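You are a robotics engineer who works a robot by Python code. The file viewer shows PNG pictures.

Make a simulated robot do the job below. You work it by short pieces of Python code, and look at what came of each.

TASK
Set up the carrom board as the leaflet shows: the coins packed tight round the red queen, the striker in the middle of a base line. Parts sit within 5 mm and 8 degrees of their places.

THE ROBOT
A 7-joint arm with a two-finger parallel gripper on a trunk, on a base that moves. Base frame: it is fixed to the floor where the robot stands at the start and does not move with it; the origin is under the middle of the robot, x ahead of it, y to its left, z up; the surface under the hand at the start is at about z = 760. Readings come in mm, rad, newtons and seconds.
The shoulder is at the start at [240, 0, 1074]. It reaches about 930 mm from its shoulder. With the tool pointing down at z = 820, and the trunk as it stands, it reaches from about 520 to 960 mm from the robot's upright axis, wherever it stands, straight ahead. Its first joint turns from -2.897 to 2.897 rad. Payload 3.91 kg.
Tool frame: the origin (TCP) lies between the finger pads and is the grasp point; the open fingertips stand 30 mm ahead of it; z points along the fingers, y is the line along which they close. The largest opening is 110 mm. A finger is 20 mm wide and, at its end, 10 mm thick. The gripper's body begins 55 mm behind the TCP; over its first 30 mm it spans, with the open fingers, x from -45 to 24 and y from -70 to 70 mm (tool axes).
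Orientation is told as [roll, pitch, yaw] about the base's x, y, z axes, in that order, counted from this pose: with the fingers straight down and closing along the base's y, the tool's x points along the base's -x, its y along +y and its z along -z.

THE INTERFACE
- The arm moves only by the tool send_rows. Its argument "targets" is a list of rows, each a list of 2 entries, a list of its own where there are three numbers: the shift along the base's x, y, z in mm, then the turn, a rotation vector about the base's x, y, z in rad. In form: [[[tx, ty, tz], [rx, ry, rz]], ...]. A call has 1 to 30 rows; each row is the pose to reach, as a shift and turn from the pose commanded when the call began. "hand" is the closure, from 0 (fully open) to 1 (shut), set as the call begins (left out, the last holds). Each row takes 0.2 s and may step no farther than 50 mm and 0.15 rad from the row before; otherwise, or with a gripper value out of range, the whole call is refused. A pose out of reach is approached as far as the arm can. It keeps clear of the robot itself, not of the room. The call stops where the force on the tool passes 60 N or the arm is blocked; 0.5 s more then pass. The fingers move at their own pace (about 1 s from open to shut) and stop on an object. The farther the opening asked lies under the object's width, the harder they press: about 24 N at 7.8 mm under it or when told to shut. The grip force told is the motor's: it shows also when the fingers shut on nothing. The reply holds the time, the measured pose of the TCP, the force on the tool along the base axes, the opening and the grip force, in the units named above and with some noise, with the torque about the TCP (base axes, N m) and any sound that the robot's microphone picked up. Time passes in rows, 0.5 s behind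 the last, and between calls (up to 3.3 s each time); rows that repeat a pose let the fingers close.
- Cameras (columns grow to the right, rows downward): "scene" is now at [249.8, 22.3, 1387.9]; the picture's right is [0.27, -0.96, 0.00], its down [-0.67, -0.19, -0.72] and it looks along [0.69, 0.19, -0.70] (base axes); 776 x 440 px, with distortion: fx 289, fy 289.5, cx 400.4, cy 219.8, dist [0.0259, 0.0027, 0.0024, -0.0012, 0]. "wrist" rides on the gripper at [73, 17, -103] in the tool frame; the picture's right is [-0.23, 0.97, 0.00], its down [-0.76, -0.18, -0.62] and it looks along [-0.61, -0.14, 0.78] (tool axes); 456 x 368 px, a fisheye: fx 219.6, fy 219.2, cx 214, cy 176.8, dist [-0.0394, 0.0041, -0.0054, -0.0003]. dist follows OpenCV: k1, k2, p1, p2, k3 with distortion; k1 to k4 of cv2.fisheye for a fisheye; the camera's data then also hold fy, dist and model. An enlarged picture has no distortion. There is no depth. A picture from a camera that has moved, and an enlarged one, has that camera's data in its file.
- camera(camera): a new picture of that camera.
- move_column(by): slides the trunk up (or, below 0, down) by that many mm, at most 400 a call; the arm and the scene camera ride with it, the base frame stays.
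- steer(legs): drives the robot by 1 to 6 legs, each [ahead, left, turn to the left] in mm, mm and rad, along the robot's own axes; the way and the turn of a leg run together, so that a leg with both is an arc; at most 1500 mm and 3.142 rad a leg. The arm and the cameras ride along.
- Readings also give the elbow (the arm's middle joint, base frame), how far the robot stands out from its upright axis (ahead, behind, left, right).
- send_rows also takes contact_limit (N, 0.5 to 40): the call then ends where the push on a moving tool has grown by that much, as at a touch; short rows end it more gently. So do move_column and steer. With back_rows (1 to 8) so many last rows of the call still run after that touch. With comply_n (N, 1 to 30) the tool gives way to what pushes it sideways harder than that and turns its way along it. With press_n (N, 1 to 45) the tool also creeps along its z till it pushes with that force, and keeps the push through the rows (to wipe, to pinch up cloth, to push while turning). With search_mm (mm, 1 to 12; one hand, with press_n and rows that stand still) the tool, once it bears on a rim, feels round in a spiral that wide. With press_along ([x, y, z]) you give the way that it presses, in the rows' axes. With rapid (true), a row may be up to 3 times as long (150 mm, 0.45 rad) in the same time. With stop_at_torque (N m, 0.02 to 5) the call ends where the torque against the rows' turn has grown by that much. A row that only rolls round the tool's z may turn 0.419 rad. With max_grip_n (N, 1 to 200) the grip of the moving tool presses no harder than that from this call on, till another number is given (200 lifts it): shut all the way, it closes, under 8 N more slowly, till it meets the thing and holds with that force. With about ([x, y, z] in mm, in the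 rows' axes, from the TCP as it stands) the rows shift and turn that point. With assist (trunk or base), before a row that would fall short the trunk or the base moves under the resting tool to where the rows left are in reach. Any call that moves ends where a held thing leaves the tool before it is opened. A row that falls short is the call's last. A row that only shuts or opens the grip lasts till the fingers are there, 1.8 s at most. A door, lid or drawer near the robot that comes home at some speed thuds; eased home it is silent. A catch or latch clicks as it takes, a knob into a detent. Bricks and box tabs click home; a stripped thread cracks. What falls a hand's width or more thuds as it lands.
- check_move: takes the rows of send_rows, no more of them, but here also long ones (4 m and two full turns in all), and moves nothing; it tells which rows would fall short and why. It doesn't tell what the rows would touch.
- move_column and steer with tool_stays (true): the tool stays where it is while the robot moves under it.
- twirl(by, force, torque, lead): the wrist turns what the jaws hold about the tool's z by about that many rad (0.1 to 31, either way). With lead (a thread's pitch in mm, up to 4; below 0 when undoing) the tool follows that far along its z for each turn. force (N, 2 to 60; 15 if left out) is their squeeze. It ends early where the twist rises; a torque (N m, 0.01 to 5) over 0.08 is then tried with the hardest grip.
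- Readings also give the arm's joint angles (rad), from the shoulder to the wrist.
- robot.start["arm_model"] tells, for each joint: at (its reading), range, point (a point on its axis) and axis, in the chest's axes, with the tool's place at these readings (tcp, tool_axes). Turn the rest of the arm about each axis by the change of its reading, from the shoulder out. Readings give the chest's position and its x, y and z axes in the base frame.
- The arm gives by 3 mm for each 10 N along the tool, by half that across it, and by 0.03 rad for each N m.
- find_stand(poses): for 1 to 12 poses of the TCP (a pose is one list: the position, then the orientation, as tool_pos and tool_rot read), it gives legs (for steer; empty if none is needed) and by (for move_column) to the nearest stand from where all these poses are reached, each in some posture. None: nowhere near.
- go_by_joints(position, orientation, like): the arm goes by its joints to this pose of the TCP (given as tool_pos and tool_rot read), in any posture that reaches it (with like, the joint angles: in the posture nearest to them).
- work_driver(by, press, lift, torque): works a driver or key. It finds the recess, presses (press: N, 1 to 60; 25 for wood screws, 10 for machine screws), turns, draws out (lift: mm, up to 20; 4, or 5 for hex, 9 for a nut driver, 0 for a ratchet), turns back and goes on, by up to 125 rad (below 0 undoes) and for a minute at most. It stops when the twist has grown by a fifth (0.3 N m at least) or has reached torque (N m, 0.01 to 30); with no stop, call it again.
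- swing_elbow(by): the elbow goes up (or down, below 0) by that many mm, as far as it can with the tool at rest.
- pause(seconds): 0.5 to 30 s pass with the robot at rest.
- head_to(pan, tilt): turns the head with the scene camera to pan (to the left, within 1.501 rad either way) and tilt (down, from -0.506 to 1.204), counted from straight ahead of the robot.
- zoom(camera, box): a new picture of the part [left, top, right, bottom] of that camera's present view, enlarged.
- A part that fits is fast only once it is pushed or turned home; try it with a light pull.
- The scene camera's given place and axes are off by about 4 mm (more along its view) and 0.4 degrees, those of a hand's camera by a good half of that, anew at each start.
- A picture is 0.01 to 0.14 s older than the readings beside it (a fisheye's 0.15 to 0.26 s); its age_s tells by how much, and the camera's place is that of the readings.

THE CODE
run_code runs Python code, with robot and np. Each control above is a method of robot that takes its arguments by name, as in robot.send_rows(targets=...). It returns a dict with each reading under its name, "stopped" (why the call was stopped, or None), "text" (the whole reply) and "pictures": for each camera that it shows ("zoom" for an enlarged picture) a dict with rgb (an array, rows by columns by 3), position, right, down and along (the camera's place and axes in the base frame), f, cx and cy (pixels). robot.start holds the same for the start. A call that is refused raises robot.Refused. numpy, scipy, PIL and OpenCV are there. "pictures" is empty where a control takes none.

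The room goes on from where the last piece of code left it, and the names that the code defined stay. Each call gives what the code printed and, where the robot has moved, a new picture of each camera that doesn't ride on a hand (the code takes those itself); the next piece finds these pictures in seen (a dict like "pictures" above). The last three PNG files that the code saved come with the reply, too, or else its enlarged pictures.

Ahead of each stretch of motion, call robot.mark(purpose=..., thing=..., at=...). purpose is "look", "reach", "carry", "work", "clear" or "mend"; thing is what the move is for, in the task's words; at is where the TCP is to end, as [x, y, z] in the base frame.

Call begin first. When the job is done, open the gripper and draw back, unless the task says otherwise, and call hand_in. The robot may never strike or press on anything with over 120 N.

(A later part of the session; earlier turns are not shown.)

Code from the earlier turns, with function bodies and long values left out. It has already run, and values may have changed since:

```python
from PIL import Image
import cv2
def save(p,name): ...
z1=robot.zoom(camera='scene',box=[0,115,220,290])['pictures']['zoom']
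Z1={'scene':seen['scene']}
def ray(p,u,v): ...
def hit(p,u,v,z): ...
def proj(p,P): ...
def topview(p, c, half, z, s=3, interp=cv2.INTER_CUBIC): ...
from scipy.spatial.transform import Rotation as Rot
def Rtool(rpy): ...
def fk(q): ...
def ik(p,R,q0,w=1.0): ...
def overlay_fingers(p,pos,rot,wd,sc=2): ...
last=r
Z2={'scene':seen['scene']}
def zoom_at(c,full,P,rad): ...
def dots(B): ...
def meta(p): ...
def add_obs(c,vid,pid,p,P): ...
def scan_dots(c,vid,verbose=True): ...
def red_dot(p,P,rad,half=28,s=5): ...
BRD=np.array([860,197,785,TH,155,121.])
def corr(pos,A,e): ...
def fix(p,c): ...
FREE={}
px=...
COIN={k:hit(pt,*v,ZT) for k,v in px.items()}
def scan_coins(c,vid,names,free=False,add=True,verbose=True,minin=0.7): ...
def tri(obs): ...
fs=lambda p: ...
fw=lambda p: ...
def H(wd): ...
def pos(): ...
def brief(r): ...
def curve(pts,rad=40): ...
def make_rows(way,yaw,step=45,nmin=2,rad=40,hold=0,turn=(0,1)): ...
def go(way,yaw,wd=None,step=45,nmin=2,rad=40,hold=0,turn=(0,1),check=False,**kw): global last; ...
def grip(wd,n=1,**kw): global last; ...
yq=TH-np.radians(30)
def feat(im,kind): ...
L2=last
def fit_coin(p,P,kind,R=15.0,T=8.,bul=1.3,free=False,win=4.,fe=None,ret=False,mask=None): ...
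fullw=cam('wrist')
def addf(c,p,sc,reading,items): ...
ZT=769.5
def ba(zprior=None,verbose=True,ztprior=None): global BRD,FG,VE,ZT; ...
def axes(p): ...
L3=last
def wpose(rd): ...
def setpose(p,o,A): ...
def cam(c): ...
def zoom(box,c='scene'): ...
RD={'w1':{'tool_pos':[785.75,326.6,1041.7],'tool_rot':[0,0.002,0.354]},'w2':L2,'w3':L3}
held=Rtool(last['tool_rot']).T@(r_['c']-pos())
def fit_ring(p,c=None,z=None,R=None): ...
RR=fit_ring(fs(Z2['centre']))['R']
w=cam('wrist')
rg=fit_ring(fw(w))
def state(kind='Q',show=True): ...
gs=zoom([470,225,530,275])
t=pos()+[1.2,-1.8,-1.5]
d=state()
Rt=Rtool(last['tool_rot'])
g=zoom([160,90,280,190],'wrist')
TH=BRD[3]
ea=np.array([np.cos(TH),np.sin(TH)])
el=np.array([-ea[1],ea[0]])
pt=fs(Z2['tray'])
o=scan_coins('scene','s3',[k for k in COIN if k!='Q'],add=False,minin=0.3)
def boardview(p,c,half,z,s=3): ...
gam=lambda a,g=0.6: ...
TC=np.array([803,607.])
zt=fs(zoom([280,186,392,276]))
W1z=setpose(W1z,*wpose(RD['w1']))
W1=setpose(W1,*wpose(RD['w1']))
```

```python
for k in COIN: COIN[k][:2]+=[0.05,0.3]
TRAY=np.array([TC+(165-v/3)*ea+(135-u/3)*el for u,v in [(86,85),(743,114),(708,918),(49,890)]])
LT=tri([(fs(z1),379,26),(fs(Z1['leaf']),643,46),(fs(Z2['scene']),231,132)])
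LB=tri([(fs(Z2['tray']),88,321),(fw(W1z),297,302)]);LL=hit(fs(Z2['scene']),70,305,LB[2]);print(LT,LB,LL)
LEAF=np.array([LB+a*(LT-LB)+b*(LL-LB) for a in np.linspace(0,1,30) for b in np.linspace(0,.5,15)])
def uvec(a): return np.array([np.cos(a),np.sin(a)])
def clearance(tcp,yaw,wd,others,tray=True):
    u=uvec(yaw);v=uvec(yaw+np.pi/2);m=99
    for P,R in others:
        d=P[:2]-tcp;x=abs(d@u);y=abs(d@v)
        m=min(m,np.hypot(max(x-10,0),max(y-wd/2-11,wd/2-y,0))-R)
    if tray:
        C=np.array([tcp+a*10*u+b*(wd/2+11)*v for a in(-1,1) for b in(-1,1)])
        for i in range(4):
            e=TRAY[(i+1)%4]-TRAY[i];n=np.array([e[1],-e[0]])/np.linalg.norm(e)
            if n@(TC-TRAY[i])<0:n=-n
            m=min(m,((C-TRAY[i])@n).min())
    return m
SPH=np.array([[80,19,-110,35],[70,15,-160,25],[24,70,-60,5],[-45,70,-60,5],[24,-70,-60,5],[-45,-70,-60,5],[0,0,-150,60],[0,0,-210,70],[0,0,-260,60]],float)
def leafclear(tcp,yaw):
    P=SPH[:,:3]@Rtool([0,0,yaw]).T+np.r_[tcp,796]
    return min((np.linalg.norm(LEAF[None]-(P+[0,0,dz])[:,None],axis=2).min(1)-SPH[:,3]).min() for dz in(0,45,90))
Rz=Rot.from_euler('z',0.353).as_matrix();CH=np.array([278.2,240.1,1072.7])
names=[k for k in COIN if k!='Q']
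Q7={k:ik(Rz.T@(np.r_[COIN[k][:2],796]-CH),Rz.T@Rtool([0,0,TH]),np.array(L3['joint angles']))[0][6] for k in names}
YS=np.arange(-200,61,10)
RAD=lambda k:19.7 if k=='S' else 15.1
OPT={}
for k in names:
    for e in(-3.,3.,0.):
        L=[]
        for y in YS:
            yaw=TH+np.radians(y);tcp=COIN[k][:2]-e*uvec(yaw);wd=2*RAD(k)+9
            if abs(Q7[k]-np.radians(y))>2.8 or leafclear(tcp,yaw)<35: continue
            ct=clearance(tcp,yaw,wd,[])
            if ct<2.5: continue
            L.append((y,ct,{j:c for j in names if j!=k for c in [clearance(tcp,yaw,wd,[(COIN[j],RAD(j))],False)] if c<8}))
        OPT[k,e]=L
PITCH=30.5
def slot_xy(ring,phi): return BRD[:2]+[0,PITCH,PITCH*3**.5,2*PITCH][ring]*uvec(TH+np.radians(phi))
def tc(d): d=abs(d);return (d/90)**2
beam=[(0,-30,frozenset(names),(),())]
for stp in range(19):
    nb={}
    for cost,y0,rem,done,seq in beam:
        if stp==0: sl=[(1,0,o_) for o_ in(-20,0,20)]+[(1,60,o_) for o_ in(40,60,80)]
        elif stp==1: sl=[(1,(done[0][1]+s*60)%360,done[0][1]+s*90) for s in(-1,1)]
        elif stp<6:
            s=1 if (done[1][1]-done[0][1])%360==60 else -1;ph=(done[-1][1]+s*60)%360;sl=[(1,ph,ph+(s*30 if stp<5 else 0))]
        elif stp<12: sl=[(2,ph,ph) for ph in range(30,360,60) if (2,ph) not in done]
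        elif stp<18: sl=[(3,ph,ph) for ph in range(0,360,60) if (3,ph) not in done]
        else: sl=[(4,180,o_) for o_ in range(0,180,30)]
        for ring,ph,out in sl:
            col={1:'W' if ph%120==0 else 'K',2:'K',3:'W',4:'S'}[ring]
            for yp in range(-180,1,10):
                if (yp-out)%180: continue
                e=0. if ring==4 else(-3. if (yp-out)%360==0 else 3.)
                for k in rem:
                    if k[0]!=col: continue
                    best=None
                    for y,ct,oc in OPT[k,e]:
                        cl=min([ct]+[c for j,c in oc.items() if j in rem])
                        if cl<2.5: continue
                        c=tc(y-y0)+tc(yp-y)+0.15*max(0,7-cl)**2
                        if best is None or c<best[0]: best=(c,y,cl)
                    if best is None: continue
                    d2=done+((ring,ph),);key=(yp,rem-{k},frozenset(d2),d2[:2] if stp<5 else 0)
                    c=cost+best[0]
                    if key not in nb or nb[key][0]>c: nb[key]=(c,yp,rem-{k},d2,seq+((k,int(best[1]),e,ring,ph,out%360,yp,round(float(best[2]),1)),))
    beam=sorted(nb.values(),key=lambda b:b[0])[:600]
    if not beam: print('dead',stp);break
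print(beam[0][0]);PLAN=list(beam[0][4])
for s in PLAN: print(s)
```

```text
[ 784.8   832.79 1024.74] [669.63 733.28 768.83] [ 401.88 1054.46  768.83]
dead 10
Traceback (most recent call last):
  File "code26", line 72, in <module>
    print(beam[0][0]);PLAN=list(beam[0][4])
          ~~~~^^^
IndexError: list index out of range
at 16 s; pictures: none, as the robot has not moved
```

```python
for k in names:
    print(k,round(Q7[k],2))
    for e in(-3.,3.):
        print('   ',e,' '.join('%d:%.0f%s'%(y,ct,''.join('/%s=%.0f'%(j,c) for j,c in oc.items() if c<4)) for y,ct,oc in OPT[k,e]))
```

```text
K1 -2.31
    -3.0 -150:4/K2=-7 -140:4/K2=-4 -30:3/K2=-5
    3.0 
K2 -2.33
    -3.0 -200:9/K1=-7 -190:14/K1=-6 -180:16/K1=-5 -170:11/K1=-5 -160:7/K1=-5 -20:3/K1=-3 -10:8/K1=-6 0:10/K1=-5 10:5/K1=-5
    3.0 -200:3/K1=-3 -190:8/K1=-6 -180:10/K1=-5 -170:5/K1=-5 -30:4/K1=-5 -20:9/K1=-7 -10:14/K1=-6 0:16/K1=-5 10:11/K1=-5 20:7/K1=-5
W1 -2.34
    -3.0 -200:16 -190:21 -180:24 -170:18 -160:14/K3=4 -150:10 -140:6/K5=1 -130:3/K5=-4 -40:3 -30:6 -20:10/K3=4 -10:15 0:18 10:13 20:8
    3.0 -200:10/K3=4 -190:15 -180:18 -170:13 -160:8 -150:5 -50:5/K5=-1 -40:8/K5=4 -30:12 -20:16 -10:21 0:24 10:18 20:14/K3=4
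K3 -2.39
    -3.0 -130:3/W3=2
    3.0 -150:4 -50:4/W3=-11 -40:5/W3=-7 -30:3/W3=-2
W2 -2.13
    -3.0 -180:3 -170:3 -160:3 -150:4 -140:7 -130:10 -120:14 -110:18/K1=3 -100:23/K1=3 -20:3 -10:3 0:3
    3.0 -200:3 -190:3 -180:3 -140:3 -130:5 -120:8/K1=1 -110:12/K1=1 -100:17/K1=3 0:3 10:3 20:3 30:4
K4 -2.15
    -3.0 -200:58/K5=2 -190:59/K5=-2 -180:61/K5=-3 -170:60/K5=-2 -160:61/K5=-2 -150:60/K5=-4 -140:56/K5=-4 -130:53/K5=0/K7=2 -120:52/K7=2 -110:51/K7=4 -100:51 -90:51/K7=4 -80:49 -70:49 -60:49 -50:51 -40:53 -30:56/K5=1 -20:60/K5=-3 -10:60/K5=-4 0:60/K5=-3 10:59/K5=-2 20:58/K5=-2 30:54/K5=-2
    3.0 -200:60/K5=-3 -190:60/K5=-4 -180:60/K5=-3 -170:59/K5=-2 -160:58/K5=-2 -150:54/K5=-2 -140:52/K5=1 -130:50 -120:49 -110:49/K7=4 -100:50 -90:51/K7=4 -80:51/K7=2 -70:51/K7=3 -60:52 -50:55 -40:58 -30:58 -20:58/K5=2 -10:59/K5=-2 0:61/K5=-3 10:60/K5=-2 20:61/K5=-2 30:60/K5=-4
K5 -2.21
    -3.0 -200:54/K4=-3 -190:54/K4=-4 -180:54/K4=-3 -170:52/K4=-2 -160:52/K4=-2 -150:49/K4=-2 -140:46/K4=1 -130:43/W1=2 -120:41/W1=-3 -110:41/W1=-6 -100:41/W1=-6 -90:41/W1=-6 -80:39/W1=-7 -70:39/W1=-8 -60:39/W1=-6 -50:40/W1=-1 -40:43/W1=4 -30:46 -20:50/K4=2 -10:53/K4=-2 0:54/K4=-3 10:52/K4=-2 20:48/K4=-2 30:44/K4=-4
    3.0 -200:50/K4=2 -190:53/K4=-2 -180:54/K4=-3 -170:52/K4=-2 -160:48/K4=-2 -150:44/K4=-4 -140:42/W1=1/K4=-4 -130:40/W1=-4/K4=0 -120:39/W1=-8 -110:39/W1=-8 -100:40/W1=-6 -90:41/W1=-6 -80:40/W1=-7 -70:41/W1=-5 -60:42/W1=-0 -50:45 -40:48 -30:51/K4=1 -20:54/K4=-3 -10:54/K4=-4 0:54/K4=-3 10:52/K4=-2 20:52/K4=-2 30:49/K4=-2
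W3 -2.3
    -3.0 -100:5/K3=-6 -90:8/K3=-9 -80:3/K3=-9
    3.0 -110:6/K3=-7 -100:11/K3=-11 -90:14/K3=-10 -80:9/K3=-9 -70:4/K3=-9
K6 -1.97
    -3.0 -130:9/W5=3 -120:13/W5=1
    3.0 -120:8
K7 -2.0
    -3.0 -200:51/K6=3/W4=-6/K8=3 -190:52/W4=-9 -180:53/W4=-9 -170:53/W4=-9 -160:53/W4=-10 -150:55/W4=-11 -140:57/W4=-7 -130:60/W4=-2 -120:64/W4=2 -110:68/K4=4 -100:73 -90:76/K4=4 -80:71/K4=2 -70:66/K4=3/K8=3 -60:62 -50:58/W4=2 -40:56/W4=-2 -30:54/W4=-7 -20:53/W4=-11 -10:53/W4=-10 0:53/W4=-9 10:51/K6=4/W4=-9 20:51/K6=2/W4=-9 30:51/K6=4/W4=-6 40:53/W4=-1
    3.0 -200:53/W4=-11 -190:53/W4=-10 -180:53/W4=-9 -170:51/K6=4/W4=-9 -160:51/K6=2/W4=-9 -150:51/K6=4/W4=-6 -140:53/W4=-1 -130:55/K4=2/W4=4 -120:58/K4=2 -110:63/K4=4 -100:67 -90:70/K4=4 -80:65 -70:60 -60:57 -50:54 -40:52 -30:51/K6=3/W4=-1 -20:51/K6=3/W4=-6/K8=3 -10:52/W4=-9 0:53/W4=-9 10:53/W4=-9 20:53/W4=-10 30:55/W4=-11 40:57/W4=-7
W4 -2.05
    -3.0 -200:68/K7=-11 -190:68/K7=-10 -180:68/K7=-9 -170:66/K7=-9 -160:66/K7=-9 -150:66/K7=-6 -140:68/K7=-1/K8=3 -130:70/K7=4/K8=-2 -120:73/K8=-7 -110:77/K8=-8 -100:82/K8=-6 -90:85/K8=-6 -80:80/K8=-6 -70:75/K8=-6 -60:71/K8=-2 -50:69/K8=3 -40:67 -30:66/K7=-1 -20:66/K7=-6 -10:67/K7=-9 0:68/K7=-9 10:67/K7=-9 20:68/K7=-10 30:69/K7=-11 40:72/K7=-7
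    3.0 -200:66/K7=-6 -190:67/K7=-9 -180:68/K7=-9 -170:67/K7=-9 -160:68/K7=-10 -150:69/K7=-11 -140:72/K7=-7 -130:75/K7=-2/K8=4 -120:79/K7=2/K8=-1 -110:83/K8=-5 -100:88/K8=-6 -90:91/K8=-6 -80:85/K8=-6 -70:81/K8=-8 -60:77/K8=-7 -50:73/K7=2/K8=-3 -40:70/K7=-2/K8=2 -30:68/K7=-7 -20:68/K7=-11 -10:68/K7=-10 0:68/K7=-9 10:66/K7=-9 20:66/K7=-9 30:66/K7=-6 40:68/K7=-1/K8=3
W5 -1.83
    -3.0 -140:4 -50:5
    3.0 50:7
K8 -1.95
    -3.0 -200:66 -190:66 -180:66 -170:64 -160:64/S=1 -150:64/S=-3 -140:66/S=-5 -130:68/W4=4/S=-4 -120:69/W4=-1/S=-2 -110:69/W4=-5/S=-2 -100:70/W4=-6/S=-3 -90:71/W4=-6/S=-1 -80:71/W4=-6/S=3 -70:71/W4=-8 -60:70/W4=-7 -50:67/W4=-3 -40:65/W4=2 -30:64 -20:64/K7=3 -10:65 0:66 10:66 20:66 30:67/S=2 40:70/W4=3/S=-1
    3.0 -200:64/K7=3 -190:65 -180:66 -170:66 -160:66 -150:67/S=2 -140:70/W4=3/S=-1 -130:73/W4=-2/S=-3 -120:72/W4=-7/S=-2 -110:71/W4=-8/S=-2 -100:71/W4=-6/S=-4 -90:71/W4=-6/S=-5 -80:69/W4=-6/S=-2 -70:69/K7=3/W4=-6/S=2 -60:69/W4=-2 -50:71/W4=3 -40:68 -30:67 -20:66 -10:66 0:66 10:64 20:64/S=1 30:64/S=-3 40:66/S=-5
K9 -1.99
    -3.0 -200:3 -190:3 -180:3 -140:3 -130:6 -120:9 -110:13 -100:18 -90:20 -80:15 -70:11 -60:7 -50:4 0:4 10:3 20:4 30:5 40:7
    3.0 -180:4 -170:3 -160:4 -150:5 -140:7 -130:10 -120:14 -110:19 -100:24 -90:26 -80:21 -70:16 -60:12 -50:9 -40:6 -30:4 -20:3 -10:3 0:3 40:3
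S -1.81
    -3.0 -200:35 -190:40 -180:43 -170:38 -160:32 -150:28/W7=-0 -140:25/K8=0/W7=-3 -130:22/K8=-3/W7=-1 -120:21/K8=-2/W7=-0 -110:20/K8=-2/W7=-1 -100:21/K8=-4/W7=0 -90:22/K8=-4/W7=4 -80:22/K8=1 -70:23 -60:24 -50:27 -40:31 -30:35 -20:41 -10:46 0:49 10:43 20:38 30:33/K8=-0 40:29/K8=-4/W7=1 50:26/K8=-4/W7=-1
    3.0 -200:41 -190:46 -180:49 -170:43 -160:38 -150:33/K8=-0 -140:29/K8=-4/W7=1 -130:26/K8=-4/W7=-1 -120:23/K8=-2/W7=-0 -110:22/K8=-2/W7=-1 -100:22/K8=-2/W7=-3 -90:22/K8=1/W7=-1 -80:21/W7=4 -70:20 -60:21 -50:23 -40:26 -30:30 -20:35 -10:40 0:43 10:38 20:32 30:28/W7=-0 40:25/K8=0/W7=-3 50:22/K8=-3/W7=-1
W6 -1.68
    -3.0 -80:4 -70:4 -60:5 60:4
    3.0 50:3
W7 -1.67
    -3.0 0:5
    3.0 -180:5
W8 -1.77
    -3.0 -180:5/W9=-6 -20:3/W9=-4 -10:8/W9=-7 0:11/W9=-7 10:5/W9=-6
    3.0 -200:3/W9=-4 -190:8/W9=-7 -180:11/W9=-7 -170:5/W9=-6 0:5/W9=-6
W9 -1.87
    -3.0 -200:3/W8=-4 -190:3/W8=-7 -180:3/W8=-7 -60:3 -50:4 0:4/W8=-6 10:3/W8=-6 20:4/W8=-5 30:5/W8=-6 40:7/W8=-8 50:4/W8=-6
    3.0 -180:4/W8=-6 -170:3/W8=-6 -160:4/W8=-5 -150:5/W8=-6 -140:7/W8=-8 -130:4/W8=-6 -40:3 -30:4/W8=2 -20:3/W8=-4 -10:3/W8=-7 0:3/W8=-7
at 16 s; pictures: none, as the robot has not moved
```

```python
TRAY=np.array([TC+(165-v/3)*ea+(135-u/3)*el for u,v in [(76,78),(748,107),(711,919),(40,891)]])
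YS=np.arange(-250,76,5)
OPT={}
for k in names:
    for e in(-3.,3.,0.):
        L=[]
        for y in YS:
            yaw=TH+np.radians(y);tcp=COIN[k][:2]-e*uvec(yaw);wd=2*RAD(k)+7.8
            if abs(Q7[k]-np.radians(y))>2.85: continue
            ct=clearance(tcp,yaw,wd,[])
            if ct<3 or leafclear(tcp,yaw)<35: continue
            L.append((y,ct,{j:c for j in names if j!=k for c in [clearance(tcp,yaw,wd,[(COIN[j],RAD(j))],False)] if c<8}))
        OPT[k,e]=L
from functools import lru_cache
NB={k:frozenset(j for e in(-3.,0.,3.) for _,_,oc in OPT[k,e] for j in oc) for k in names}
@lru_cache(None)
def bestgrasp(k,e,y0,yp,pres):
    best=None
    for y,ct,oc in OPT[k,e]:
        cl=min([ct]+[c for j,c in oc.items() if j in pres])
        if cl<3: continue
        c=tc(y-y0)+tc(yp-y)+0.2*max(0,7.5-cl)**2
        if best is None or c<best[0]: best=(c,y,cl)
    return best
beam=[(0,-30,frozenset(names),(),())]
for stp in range(19):
    nb={}
    for cost,y0,rem,done,seq in beam:
        if stp==0: sl=[(1,0,o_) for o_ in(-20,0,20)]+[(1,60,o_) for o_ in(40,60,80)]
        elif stp==1: sl=[(1,(done[0][1]+s*60)%360,done[0][1]+s*90) for s in(-1,1)]
        elif stp<6:
            s=1 if (done[1][1]-done[0][1])%360==60 else -1;ph=(done[-1][1]+s*60)%360;sl=[(1,ph,ph+(s*30 if stp<5 else 0))]
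        elif stp<12: sl=[(2,ph,ph) for ph in range(30,360,60) if (2,ph) not in done]
        elif stp<18: sl=[(3,ph,ph) for ph in range(0,360,60) if (3,ph) not in done]
        else: sl=[(4,180,o_) for o_ in range(0,180,30)]
        for ring,ph,out in sl:
            col={1:'W' if ph%120==0 else 'K',2:'K',3:'W',4:'S'}[ring]
            for yp in range(-180,1,10):
                if (yp-out)%180: continue
                e0=(-3. if (yp-out)%360==0 else 3.)
                es=[(0.,0)] if ring==4 or stp==0 else([(e0,0),(0.,.2)] if (ring==3 or stp==5) else [(e0,0),(0.,2.5)])
                for e,pen in es:
                  for k in rem:
                    if k[0]!=col: continue
                    best=bestgrasp(k,e,y0,yp,rem&NB[k])
                    if best is None: continue
                    d2=done+((ring,ph),);key=(yp,rem-{k},frozenset(d2),d2[:2] if stp<5 else 0)
                    c=cost+best[0]+pen
                    if key not in nb or nb[key][0]>c: nb[key]=(c,yp,rem-{k},d2,seq+((k,int(best[1]),e,ring,ph,out%360,yp,round(float(best[2]),1)),))
    beam=sorted(nb.values(),key=lambda b:b[0])[:3000]
    if not beam: print('dead',stp);break
print(beam[0][0]);PLAN=list(beam[0][4])
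for s in PLAN: print(s,round(leafclear(COIN[s[0]][:2],TH+np.radians(s[1]))))
```

```text
8.429973851773813
('W1', -35, 0.0, 1, 0, 340, -20, 7.8) 130
('K8', -40, 3.0, 1, 60, 90, -90, 6.5) 110
('W4', -65, 3.0, 1, 120, 150, -30, 7.8) 84
('K5', -90, -3.0, 1, 180, 210, -150, 43.6) 123
('W2', -130, -3.0, 1, 240, 270, -90, 7.2) 54
('K4', -70, -3.0, 1, 300, 300, -60, 7.9) 68
('K7', -75, -3.0, 2, 270, 270, -90, 71.6) 47
('K6', -125, 3.0, 2, 30, 30, -150, 7.0) 38
('K1', -225, -3.0, 2, 210, 210, -150, 5.8) 80
('K3', -150, 3.0, 2, 90, 90, -90, 5.7) 212
('K9', -60, -3.0, 2, 330, 330, -30, 8.5) 152
('K2', -25, 3.0, 2, 150, 150, -30, 9.1) 84
('W9', -40, 0.0, 3, 120, 120, -60, 5.7) 175
('W6', -55, -3.0, 3, 300, 300, -60, 7.4) 34
('W3', -90, -3.0, 3, 240, 240, -120, 9.4) 183
('W5', -140, -3.0, 3, 180, 180, -180, 7.5) 39
('W7', -180, 3.0, 3, 0, 0, -180, 5.3) 86
('W8', -175, 3.0, 3, 60, 60, -120, 8.4) 141
('S', -120, 0.0, 4, 180, 60, -120, 23.0) 84
at 16 s; pictures: none, as the robot has not moved
```

```python
CMD=np.array([864.3,197.8,808.5]);CY=-0.164
ZC=868.;ZG=796.4;WO=38.
def make_rows(way,yaw,vmax=45,v0=7,v1=4,rad=55,hold=0,tilt=None):
    C=curve([CMD]+list(way),rad)
    s=np.r_[0,np.cumsum(np.linalg.norm(np.diff(C,axis=0),axis=1))];L=max(s[-1],1e-3)
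    S=np.linspace(0,L,600);dy=yaw-CY
    a,b=(22,L-30) if L>150 else (0,L)
    w=np.clip(np.minimum(S-a,b-S)/(0.08*L),0,1)+1e-9;U=np.cumsum(w);U=(U-U[0])/(U[-1]-U[0])
    v=np.minimum.reduce([np.full(600,vmax),v0+1.0*S,v1+0.85*(L-S),0.143/np.maximum(abs(dy)*np.gradient(U,S),1e-9)])
    T=np.r_[0,np.cumsum(np.diff(S)/((v[1:]+v[:-1])/2))];n=int(np.ceil(T[-1]))
    sk=np.interp(np.arange(1,n+1)/n*T[-1],T,S);uk=np.interp(sk,S,U)
    P=np.stack([np.interp(sk,s,C[:,k]) for k in range(3)],-1)
    lc=min((np.linalg.norm(LEAF[None]-(SPH[:,:3]@Rtool([0,0,CY+dy*u]).T+p)[:,None],axis=2).min(1)-SPH[:,3]).min() for p,u in zip(P,uk))
    assert lc>22,('leaflet',lc)
    rows=[[(p-CMD).tolist(),[0,0,float(dy*u)]] for p,u in zip(P,uk)]
    if tilt is not None:
        rows=[[r[0],(Rot.from_rotvec(r[1])*Rot.from_rotvec(np.array(tilt)*u)).as_rotvec().tolist()] for r,u in zip(rows,uk)]
    return rows+[rows[-1]]*hold
def brief(r): print(' t',r['t'],r['tool_pos'],'err',pos()-CMD,r['tool_rot'],'F',r.get('mean force',r['contact_force']),'w',r['grip_width'],r['finger_force'],'q7',r['joint angles'][6],r['stopped'] or '',r.get('sound',''))
def go(way,yaw=None,wd=None,vmax=45,v0=7,v1=4,rad=55,hold=0,check=False,tilt=None,**kw):
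    global last,CMD,CY
    yaw=CY if yaw is None else yaw
    rows=make_rows(way,yaw,vmax,v0,v1,rad,hold,tilt)
    if check:
        t=robot.check_move(targets=rows)['text'];assert t.startswith('every row'),t
    if wd is not None: kw['hand']=H(wd)
    last=robot.send_rows(targets=rows,**kw);CMD=np.array(way[-1],float);CY=yaw;brief(last)
    if last['stopped']: CMD=pos();raise RuntimeError(last['text'])
    return last
NAME={'W':'white coin','K':'black coin','S':'striker','Q':'red queen'}
def P3(xy,z): return np.array([xy[0],xy[1],z],float)
def see_coin(k,P,win=4.):
    z=zoom_at('wrist',fw(cam('wrist')),P,34);r=fit_coin(fw(z),P,k[0],R=RAD(k),win=win);return r,z
def approach(i):
    k,y,e,ring,ph,out,yp,cl=PLAN[i];yaw=TH+np.radians(y);t=COIN[k][:2]-e*uvec(yaw)
    robot.mark(purpose='reach',thing=NAME[k[0]],at=P3(t,ZG).tolist())
    go([P3(CMD,ZC),P3(t,ZC),P3(t,ZG+14)],yaw,wd=2*RAD(k)+7.8,check=True)
    r,z=see_coin(k,COIN[k]);rel=r['c'][:2]-pos()[:2]
    print(k,'seen - map',r['c'][:2]-COIN[k][:2],'in hand axes',np.array([rel@uvec(yaw),rel@uvec(yaw+np.pi/2)]),'want',e,'inl %.2f'%r['inl'])
    return r,z
def release(k):
    robot.mark(purpose='clear',thing=NAME[k[0]],at=CMD.tolist());grip(2*RAD(k)+7.8)
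PLACED={}
def truecam(p):
    d=state(show=False);q=fw(p);q['position']=q['position']+d;return q,d
def packview(name='p.png',extra=()):
    full=cam('wrist');ft,d=truecam(full)
    z=zoom_at('wrist',ft,P3(BRD,BRD[2]+4),80);zt=fw(z);zt['position']=zt['position']+d
    im=gam(boardview(zt,BRD[:2],95,BRD[2]+8,4),0.65);im2=gam(boardview(ft,BRD[:2],95,BRD[2]+8,4),0.65)
    m=im.sum(2)==0;im[m]=im2[m]
    for xy in [slot_xy(*s) for s in list(PLACED.values())+list(extra)]:
        a=xy-BRD[:2];cv2.circle(im,(int((95-a@el)*4*16),int((95-a@ea)*4*16)),int(14.05*4*16),(0,255,255),1,cv2.LINE_AA,4)
    if name: Image.fromarray(im).save(name)
    return im,zt,d
release('Q');PLACED['Q']=(0,0)
im,zt,d=packview();print(d)
r,z=approach(0);save(z,'a.png')
```

```text
t 17.4 [864.2, 197.3, 809.5] err [-0.1 -0.5  1. ] [0.0, 0.002, -0.164] F [0.08, 0.02, -0.15] w 38.0 0.1 q7 -2.22  
[0.56 1.03 0.81]
 t 20.6 [905.5, 615.5, 811.2] err [ 0.78 -1.81  0.8 ] [0.0, -0.003, -0.249] F [-0.1, 0.2, -0.2] w 38.0 0.0 q7 -1.717  
W1 seen - map [ 1.36 -0.47] in hand axes [0.24 1.44] want 0.0 inl 0.79
at 21 s; pictures: scene, p.png, a.png
```

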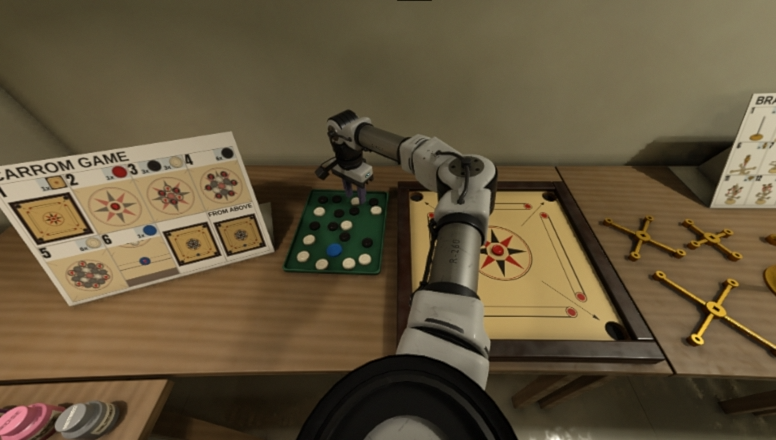

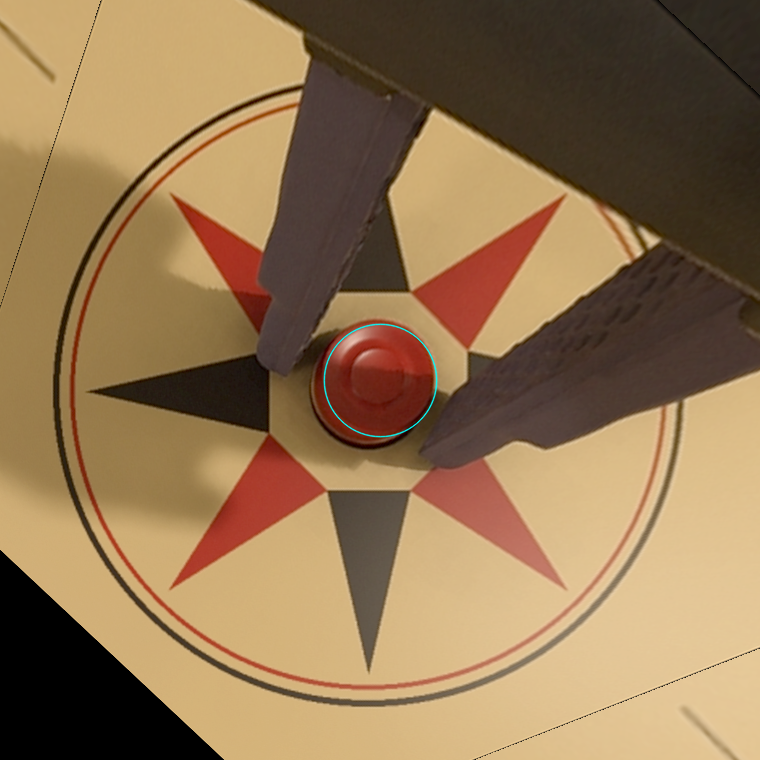

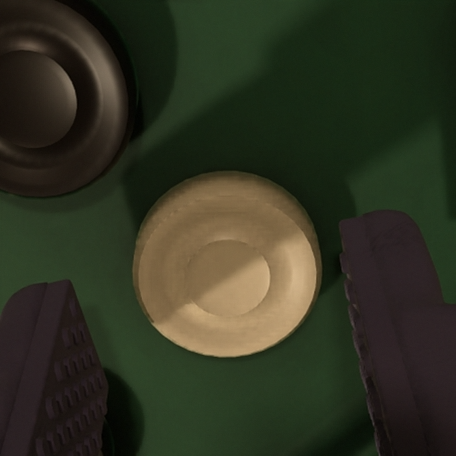

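```python
def take(i,r):
    global held
    k,y,e,ring,ph,out,yp,cl=PLAN[i];yaw=CY
    err=r['c'][:2]-pos()[:2]-e*uvec(yaw) if r and r['inl']>0.3 else np.zeros(2)
    assert np.linalg.norm(err)<5,err
    go([P3(CMD[:2]+0.5*err,ZG)],v0=6,v1=5,vmax=6,contact_limit=6)
    grip(2*RAD(k)-4.7)
    r,z=see_coin(k,P3(pos()[:2]+e*uvec(yaw),ZT),3.)
    held=Rtool(last['tool_rot']).T@(r['c']-pos());print('held',held,'R %.2f inl %.2f'%(r['R'],r['inl']))
    assert abs(last['grip_width']-(2*RAD(k)-1))<1.5 and last['finger_force']>5
    return z
ZP=809.8
def carry(i,back=6.,dz=2.5):
    k,y,e,ring,ph,out,yp,cl=PLAN[i];yaw=TH+np.radians(yp)
    tgt=slot_xy(ring,ph) if ring<4 else STR
    t=tgt+held[0]*uvec(yaw);pre=t+back*uvec(TH+np.radians(out))
    robot.mark(purpose='carry',thing=NAME[k[0]],at=P3(t if back<7 else pre,ZP).tolist())
    go([P3(CMD,ZC),P3(pre,ZC),P3(pre,ZP+dz)],yaw,v1=2.5,hold=1,check=True)
    return where(i)
def where(i):
    k,y,e,ring,ph,out,yp,cl=PLAN[i];tgt=slot_xy(ring,ph) if ring<4 else STR
    d=state();off=pos()+d+Rtool(last['tool_rot'])@held-P3(tgt,BRD[2]+4)
    print('coin - place',off,'true - cmd',pos()+d-CMD);return off
z=take(0,r);save(z,'a.png')
off=carry(0);_=packview(extra=[(1,0)])
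```

```text
t 21.7 [904.3, 617.1, 794.4] err [-0.71 -0.87 -2.  ] [0.0, -0.003, -0.249] F [-1.0, 0.0, 0.9] w 38.0 0.1 q7 -1.719  
 t 22.4 [905.0, 617.0, 796.4] err [-0.01 -0.97  0.  ] [0.0, -0.003, -0.249] F [-0.01, -0.06, 0.21] w 28.8 8.9 q7 -1.721  
held [-0.15 -0.12 27.54] R 15.36 inl 0.70
 t 25.7 [898.3, 207.3, 810.0] err [ 0.65 -0.78 -2.3 ] [-0.001, -0.007, 0.01] F [0.2, -0.1, -0.4] w 28.7 8.8 q7 -2.428  
true-reading [0.02 0.78 2.99] ring inl 0.68 given cam-reading [ 0.49 -0.27  0.23]
coin - place [ 6.87 -0.08  2.93] true - cmd [ 0.68 -0.    0.69]
at 26 s; pictures: scene, a.png, p.png
```

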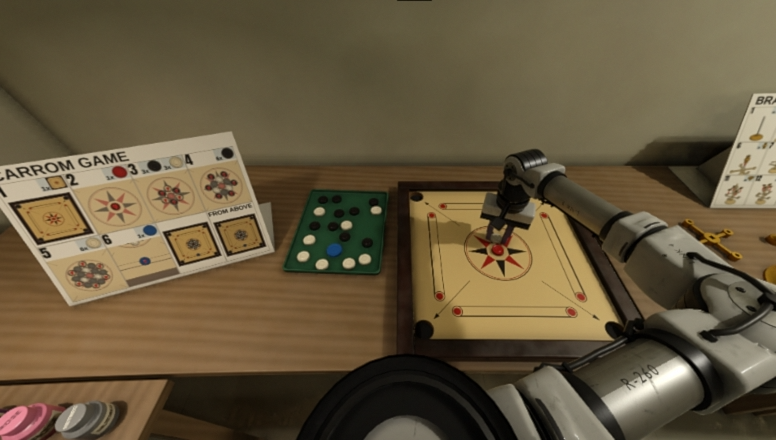

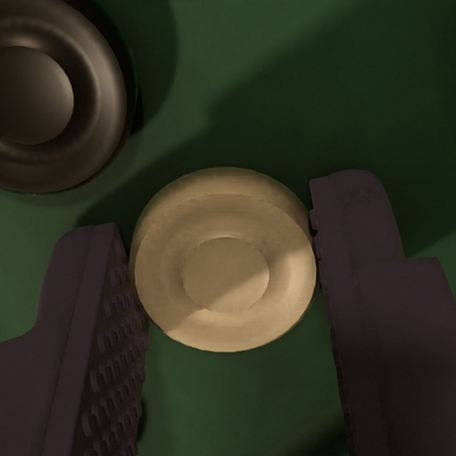

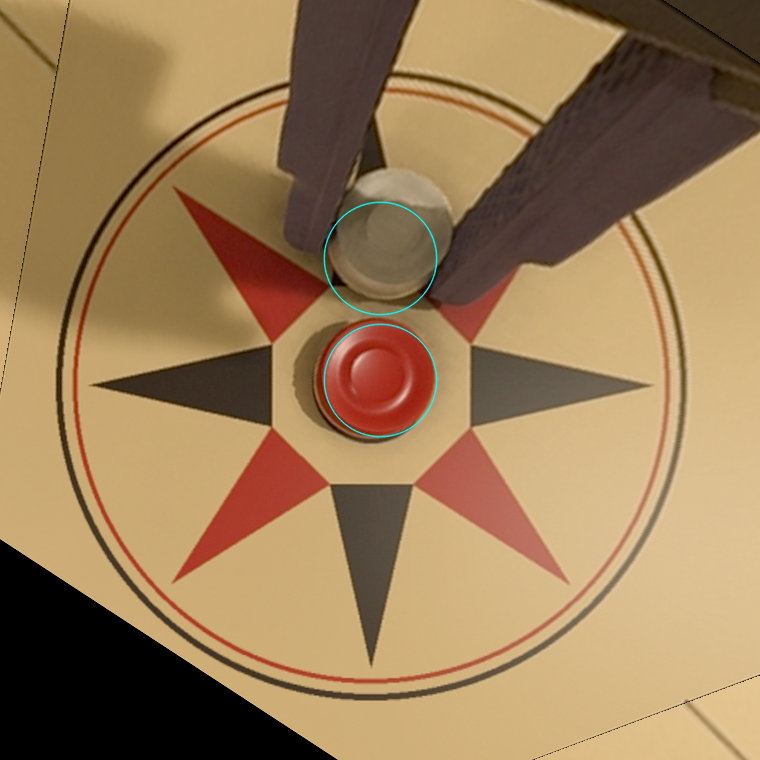

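```python
def setdown(i,off,back=0.):
    k,y,e,ring,ph,out,yp,cl=PLAN[i]
    t=CMD-off+np.r_[back*uvec(TH+np.radians(out)),0.2]
    go([t],v0=3,v1=1.2,vmax=4,hold=1)
    return where(i)
off=setdown(0,off);_=packview(extra=[(1,0)])
```

```text
t 26.6 [889.5, 207.1, 810.1] err [-1.28 -1.05  0.53] [-0.001, -0.008, 0.01] F [0.2, 0.2, 1.6] w 28.7 9.1 q7 -2.414  
true-reading [2.33 0.51 0.15] ring inl 0.70 given cam-reading [ 1.29  0.83 -0.7 ]
coin - place [ 0.4  -0.54  0.19] true - cmd [ 1.05 -0.54  0.68]
at 27 s; pictures: scene, p.png
```

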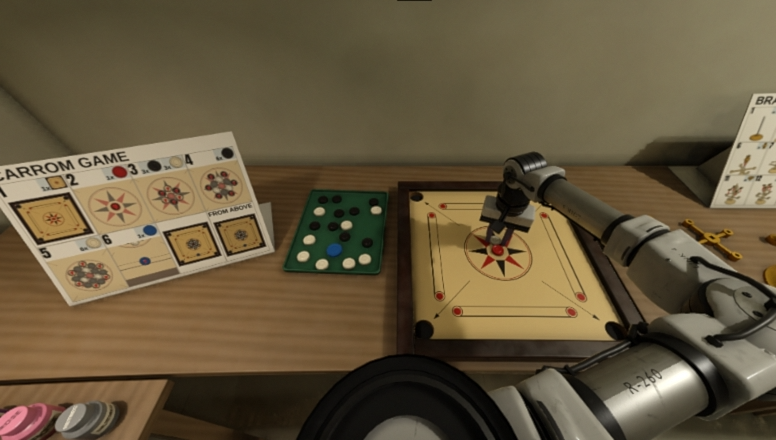

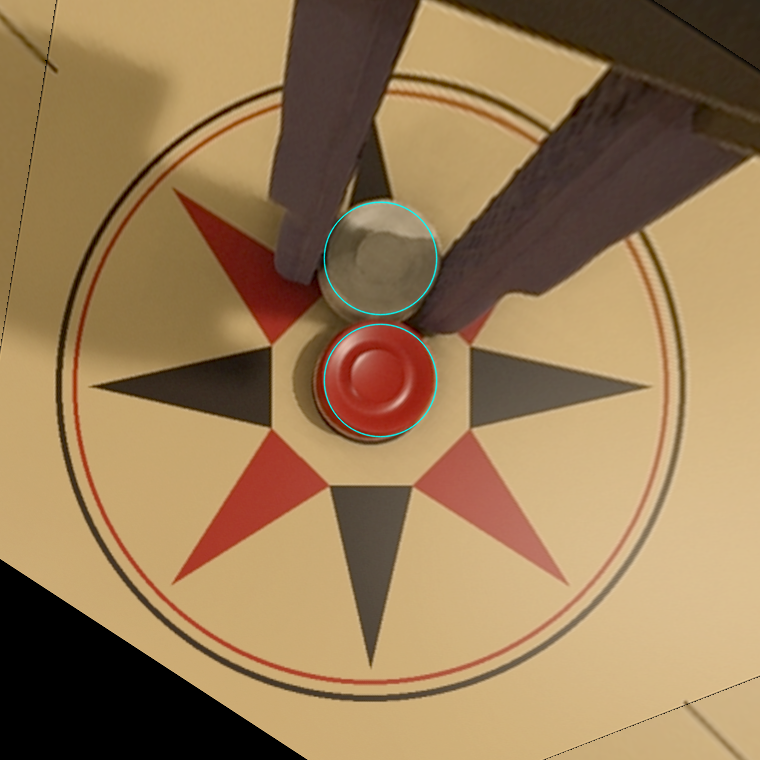

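```python
def approach(i,tilt=None):
    k,y,e,ring,ph,out,yp,cl=PLAN[i];yaw=TH+np.radians(y);t=COIN[k][:2]-e*uvec(yaw)
    robot.mark(purpose='reach',thing=NAME[k[0]],at=P3(t,ZG).tolist())
    go([P3(CMD,ZC),P3(t,ZC),P3(t,ZG+14)],yaw,wd=2*RAD(k)+7.8,check=True,v1=2.5,tilt=tilt)
    r,z=see_coin(k,COIN[k]);rel=r['c'][:2]-pos()[:2]
    print(k,'seen - map',r['c'][:2]-COIN[k][:2],'in hand axes',np.array([rel@uvec(yaw),rel@uvec(yaw+np.pi/2)]),'want',e,'inl %.2f'%r['inl'])
    return r,z
def done(i):
    k=PLAN[i][0];release(k);PLACED[k]=PLAN[i][3:5]
done(0)
r,za=approach(1,tilt=[0,0.005,0])
zb=take(1,r)
Image.fromarray(gam(np.hstack([za['rgb'],zb['rgb']]))).save('a.png')
off=carry(1);_=packview(extra=[PLAN[1][3:5]])
```

```text
t 27.6 [889.4, 207.2, 810.1] err [-1.38 -0.95  0.53] [-0.001, -0.008, 0.01] F [0.26, 0.08, 0.4] w 37.7 0.0 q7 -2.414  
 t 30.8 [770.5, 586.5, 810.4] err [-0.09 -1.28  0.  ] [0.002, -0.001, -0.336] F [0.5, -1.2, 0.3] w 37.7 0.1 q7 -1.241  
K8 seen - map [0.59 1.04] in hand axes [2.87 2.41] want 3.0 inl 0.89
 t 31.8 [769.3, 588.0, 796.1] err [-1.63 -0.93 -0.3 ] [0.002, -0.001, -0.336] F [-0.1, 0.2, 0.0] w 37.7 0.1 q7 -1.237  
 t 32.8 [769.3, 588.0, 796.2] err [-1.63 -0.93 -0.2 ] [0.002, -0.001, -0.336] F [-0.01, 0.08, -0.05] w 29.0 9.6 q7 -1.237  
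held [-4.64 -0.13 27.35] R 14.98 inl 0.86
 t 36.0 [864.5, 235.7, 812.3] err [ 0.02 -1.63  0.  ] [0.002, 0.001, -1.206] F [-0.5, 0.2, -1.3] w 28.9 9.3 q7 -1.094  
true-reading [ 0.69 -0.23  0.99] ring inl 0.64 given cam-reading [-0.13  0.6  -0.01]
coin - place [-1.45  3.76  3.42] true - cmd [ 0.71 -1.86  0.99]
at 36 s; pictures: scene, a.png, p.png
```

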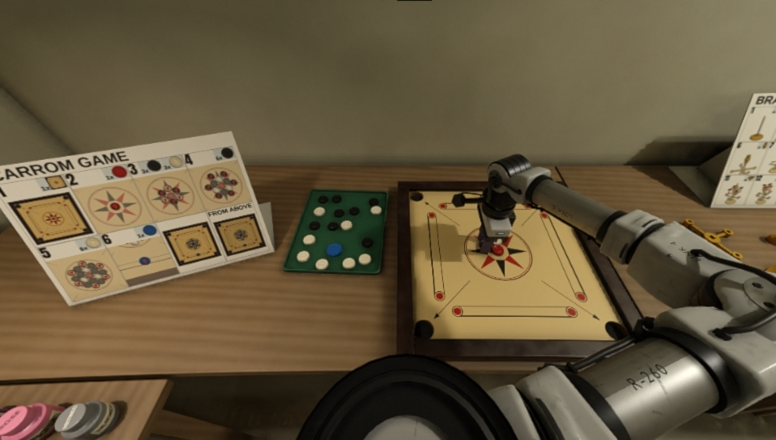

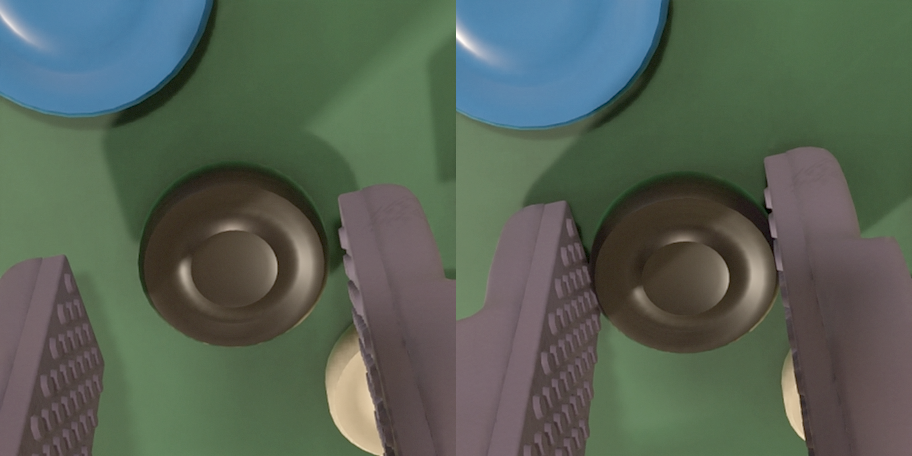

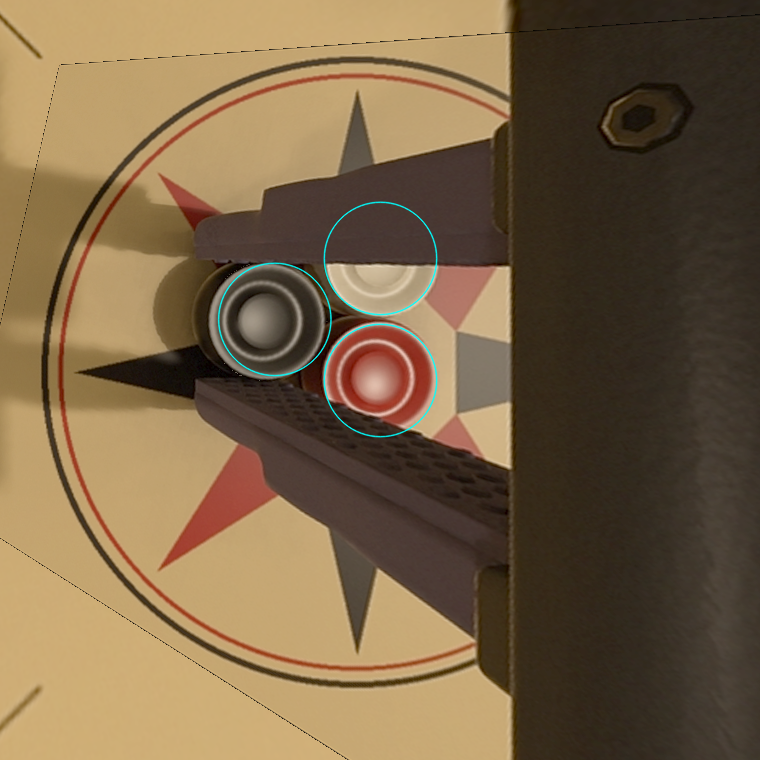

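```python
ELOG=[];EF=[np.array([0.4,-0.4,0.7]),np.array([1.05,-0.54,0.68])]
def where(i):
    global TE
    k,y,e,ring,ph,out,yp,cl=PLAN[i];tgt=slot_xy(ring,ph) if ring<4 else STR
    d=state(show=False);off=pos()+d+Rtool(last['tool_rot'])@held-P3(tgt,BRD[2]+4);TE=pos()+d-CMD
    print('coin - place',off,'true - cmd',TE);assert np.abs(TE).max()<4.5;return off
def setdown(i,off,back=0.,adj=(0,0)):
    k,y,e,ring,ph,out,yp,cl=PLAN[i];te0=TE.copy()
    t=CMD-off+np.r_[back*uvec(TH+np.radians(out))+adj,0.1]+0.5*(TE-np.mean(EF,0))
    go([t],v0=3,v1=1.2,vmax=4,hold=1)
    off=where(i);ELOG.append((i,te0,TE.copy()));EF.append(TE.copy());return off
off=setdown(1,off);_=packview(extra=[PLAN[1][3:5]])
```

```text
Traceback (most recent call last):
  File "code33", line 12, in <module>
    off=setdown(1,off);_=packview(extra=[PLAN[1][3:5]])
  File "code33", line 8, in setdown
    k,y,e,ring,ph,out,yp,cl=PLAN[i];te0=TE.copy()
                                        ^^
NameError: name 'TE' is not defined
at 36 s; pictures: none, as the robot has not moved
```

```python
off=where(1)
off=setdown(1,off);_=packview(extra=[PLAN[1][3:5]])
```

```text
coin - place [-1.45  3.76  3.42] true - cmd [ 0.71 -1.86  0.99]
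 t 36.8 [865.0, 231.6, 809.5] err [-0.93 -1.27  0.37] [0.004, 0.002, -1.206] F [-0.7, 1.0, 3.0] w 28.9 9.1 q7 -1.105  
coin - place [-0.63  0.84  0.18] true - cmd [ 0.04 -0.37  0.92]
at 37 s; pictures: scene, p.png
```

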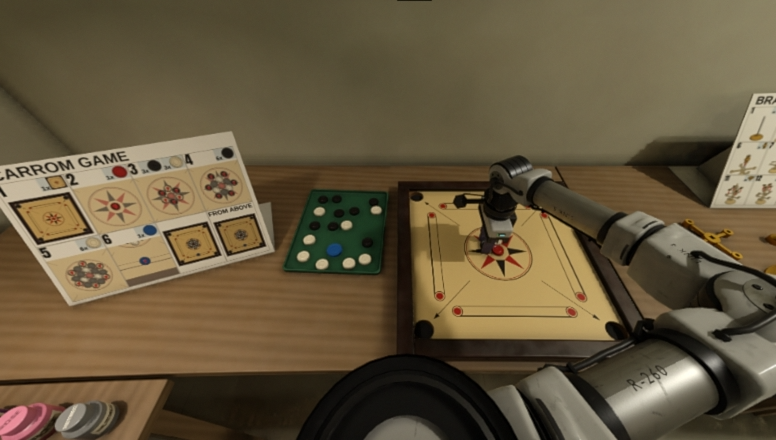

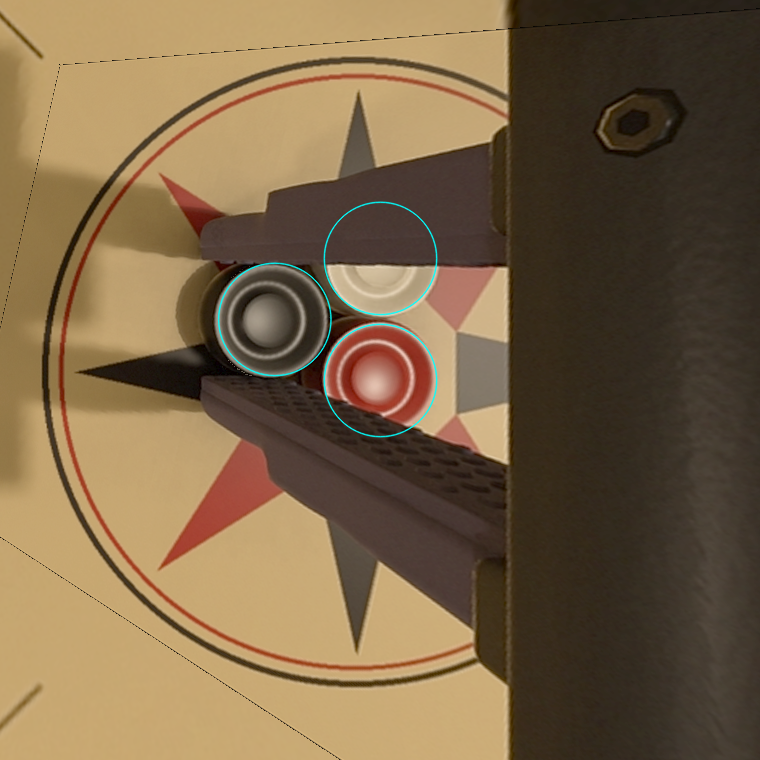

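```python
def setdown(i,off,back=-0.3,adj=(0,0)):
    k,y,e,ring,ph,out,yp,cl=PLAN[i];te0=TE.copy()
    t=CMD-off+np.r_[back*uvec(TH+np.radians(out))+adj,0.15]+0.7*(TE-np.mean(EF,0))
    go([t],v0=3,v1=1.2,vmax=4,hold=1)
    off=where(i);ELOG.append((i,te0,TE.copy()));EF.append(TE.copy());return off
def cycle(i):
    r,za=approach(i);zb=take(i,r)
    Image.fromarray(gam(np.hstack([za['rgb'],zb['rgb']]))).save('a.png')
    off=carry(i);assert last['finger_force']>5 and off[2]>0.8
    off=setdown(i,off);packview(extra=[PLAN[i][3:5]]);return off
done(1);off=cycle(2)
```

```text
t 37.6 [865.4, 230.9, 808.5] err [-0.53 -1.97 -0.63] [0.004, 0.002, -1.206] F [-0.32, 0.29, 1.5] w 37.9 0.0 q7 -1.107  
 t 40.7 [807.8, 603.3, 809.8] err [-0.81  0.26 -0.6 ] [0.002, 0.002, -0.776] F [-0.4, 0.0, 0.6] w 37.9 0.0 q7 -0.906  
W4 seen - map [-1.26  1.91] in hand axes [1.52 0.86] want 3.0 inl 0.77
 t 41.7 [807.3, 602.6, 796.5] err [-1.08 -1.26  0.1 ] [0.003, 0.002, -0.776] F [-0.7, 0.9, 0.1] w 37.9 0.1 q7 -0.902  
 t 42.7 [807.3, 602.6, 796.5] err [-1.08 -1.26  0.1 ] [0.003, 0.002, -0.776] F [0.31, 0.2, 0.1] w 28.8 9.8 q7 -0.902  
held [-3.74 -0.25 27.63] R 15.40 inl 0.67
 t 45.9 [828.6, 215.7, 814.3] err [-1.47 -2.53  2.  ] [-0.001, 0.001, -0.158] F [0.5, 0.2, 0.2] w 28.8 8.8 q7 -2.128  
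coin - place [-6.38 -1.09  4.13] true - cmd [-0.39 -1.82  1.98]
 t 46.8 [833.2, 218.3, 809.4] err [-2.92  0.01  0.23] [-0.001, 0.001, -0.158] F [-0.9, 0.1, 1.8] w 28.8 9.5 q7 -2.131  
coin - place [-1.22  0.64 -0.4 ] true - cmd [-1.29 -0.16  0.59]
at 47 s; pictures: scene, a.png, p.png
```

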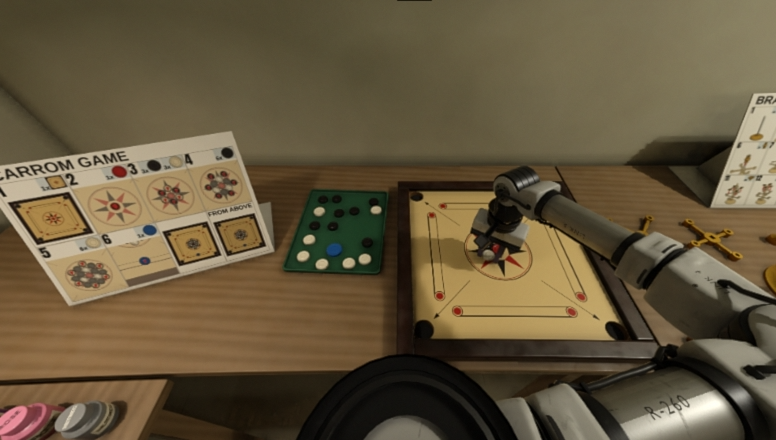

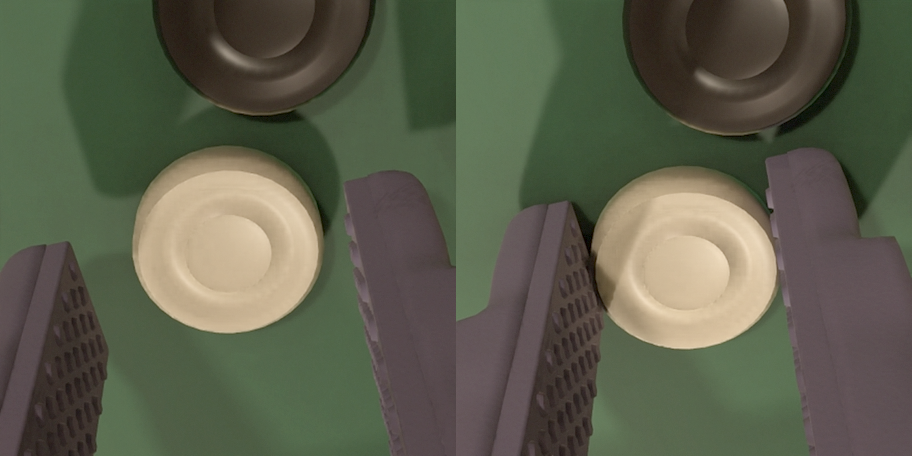

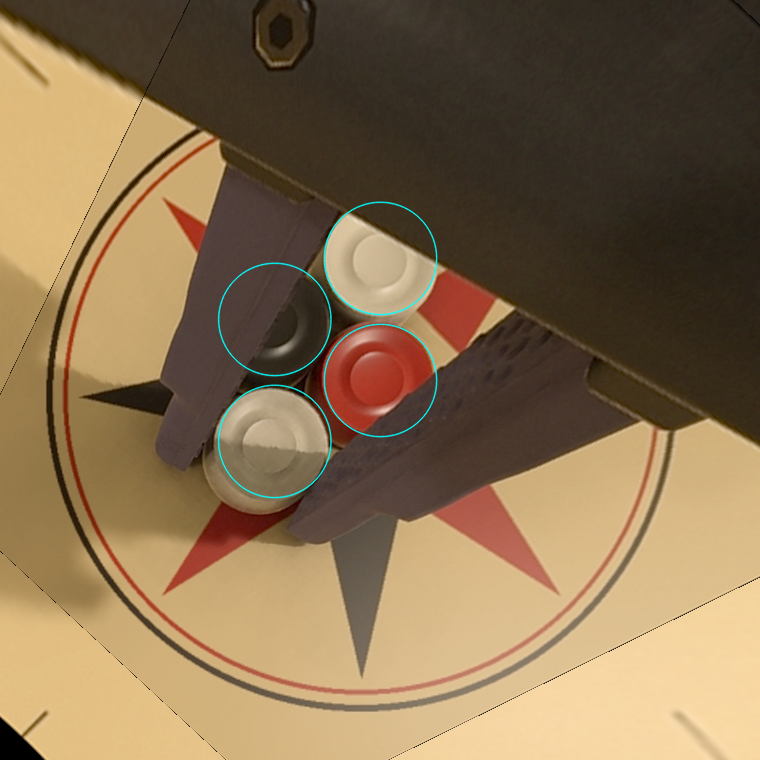

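```python
def setdown(i,off,back=-0.7,adj=(0,0)):
    k,y,e,ring,ph,out,yp,cl=PLAN[i];te0=TE.copy()
    t=CMD-off+np.r_[back*uvec(TH+np.radians(out))+adj,0.15]+0.7*(TE-np.mean(EF,0))
    go([t+[0,0,1.6],t],v0=3,v1=1.5,vmax=4,hold=1,rad=1.5)
    off=where(i);ELOG.append((i,te0,TE.copy()));EF.append(TE.copy());return off
def done(i):
    k=PLAN[i][0];release(k);PLACED[k]=PLAN[i][3:5];packview('q.png')
done(2);off=cycle(3)
```

```text
t 47.6 [835.2, 217.9, 808.7] err [-0.92 -0.39 -0.47] [-0.001, 0.001, -0.158] F [-0.29, -0.24, 1.15] w 38.1 0.1 q7 -2.131  
 t 50.7 [866.2, 602.5, 809.1] err [-1.68  0.43 -1.3 ] [0.0, -0.004, -1.205] F [-0.5, 0.3, -0.1] w 38.1 0.1 q7 -0.646  
K5 seen - map [-0.18  2.86] in hand axes [-4.75  2.26] want -3.0 inl 0.68
 t 51.7 [867.7, 603.7, 795.9] err [-0.93  0.42 -0.5 ] [-0.002, -0.004, -1.205] F [0.4, 0.7, 0.1] w 38.1 0.1 q7 -0.649  
 t 52.6 [867.5, 603.8, 795.9] err [-1.13  0.52 -0.5 ] [-0.002, -0.004, -1.205] F [-0.2, -0.02, 0.26] w 28.9 9.4 q7 -0.649  
held [ 2.34 -0.03 27.03] R 14.59 inl 0.74
 t 56.1 [829.1, 180.3, 812.3] err [-0.31  0.2   0.  ] [0.001, 0.0, -2.256] F [-0.6, -0.4, 0.0] w 28.9 9.2 q7 -0.12  
coin - place [-4.49 -5.18  3.26] true - cmd [-0.68 -0.54  0.51]
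 t 57.0 [834.5, 184.9, 809.9] err [ 0.67 -0.8   0.86] [0.001, 0.0, -2.254] F [-0.2, -0.2, 2.6] w 28.9 8.7 q7 -0.115  
coin - place [-0.1  -0.66  0.54] true - cmd [-0.71 -1.62  1.05]
at 57 s; pictures: scene, q.png, a.png, p.png
```

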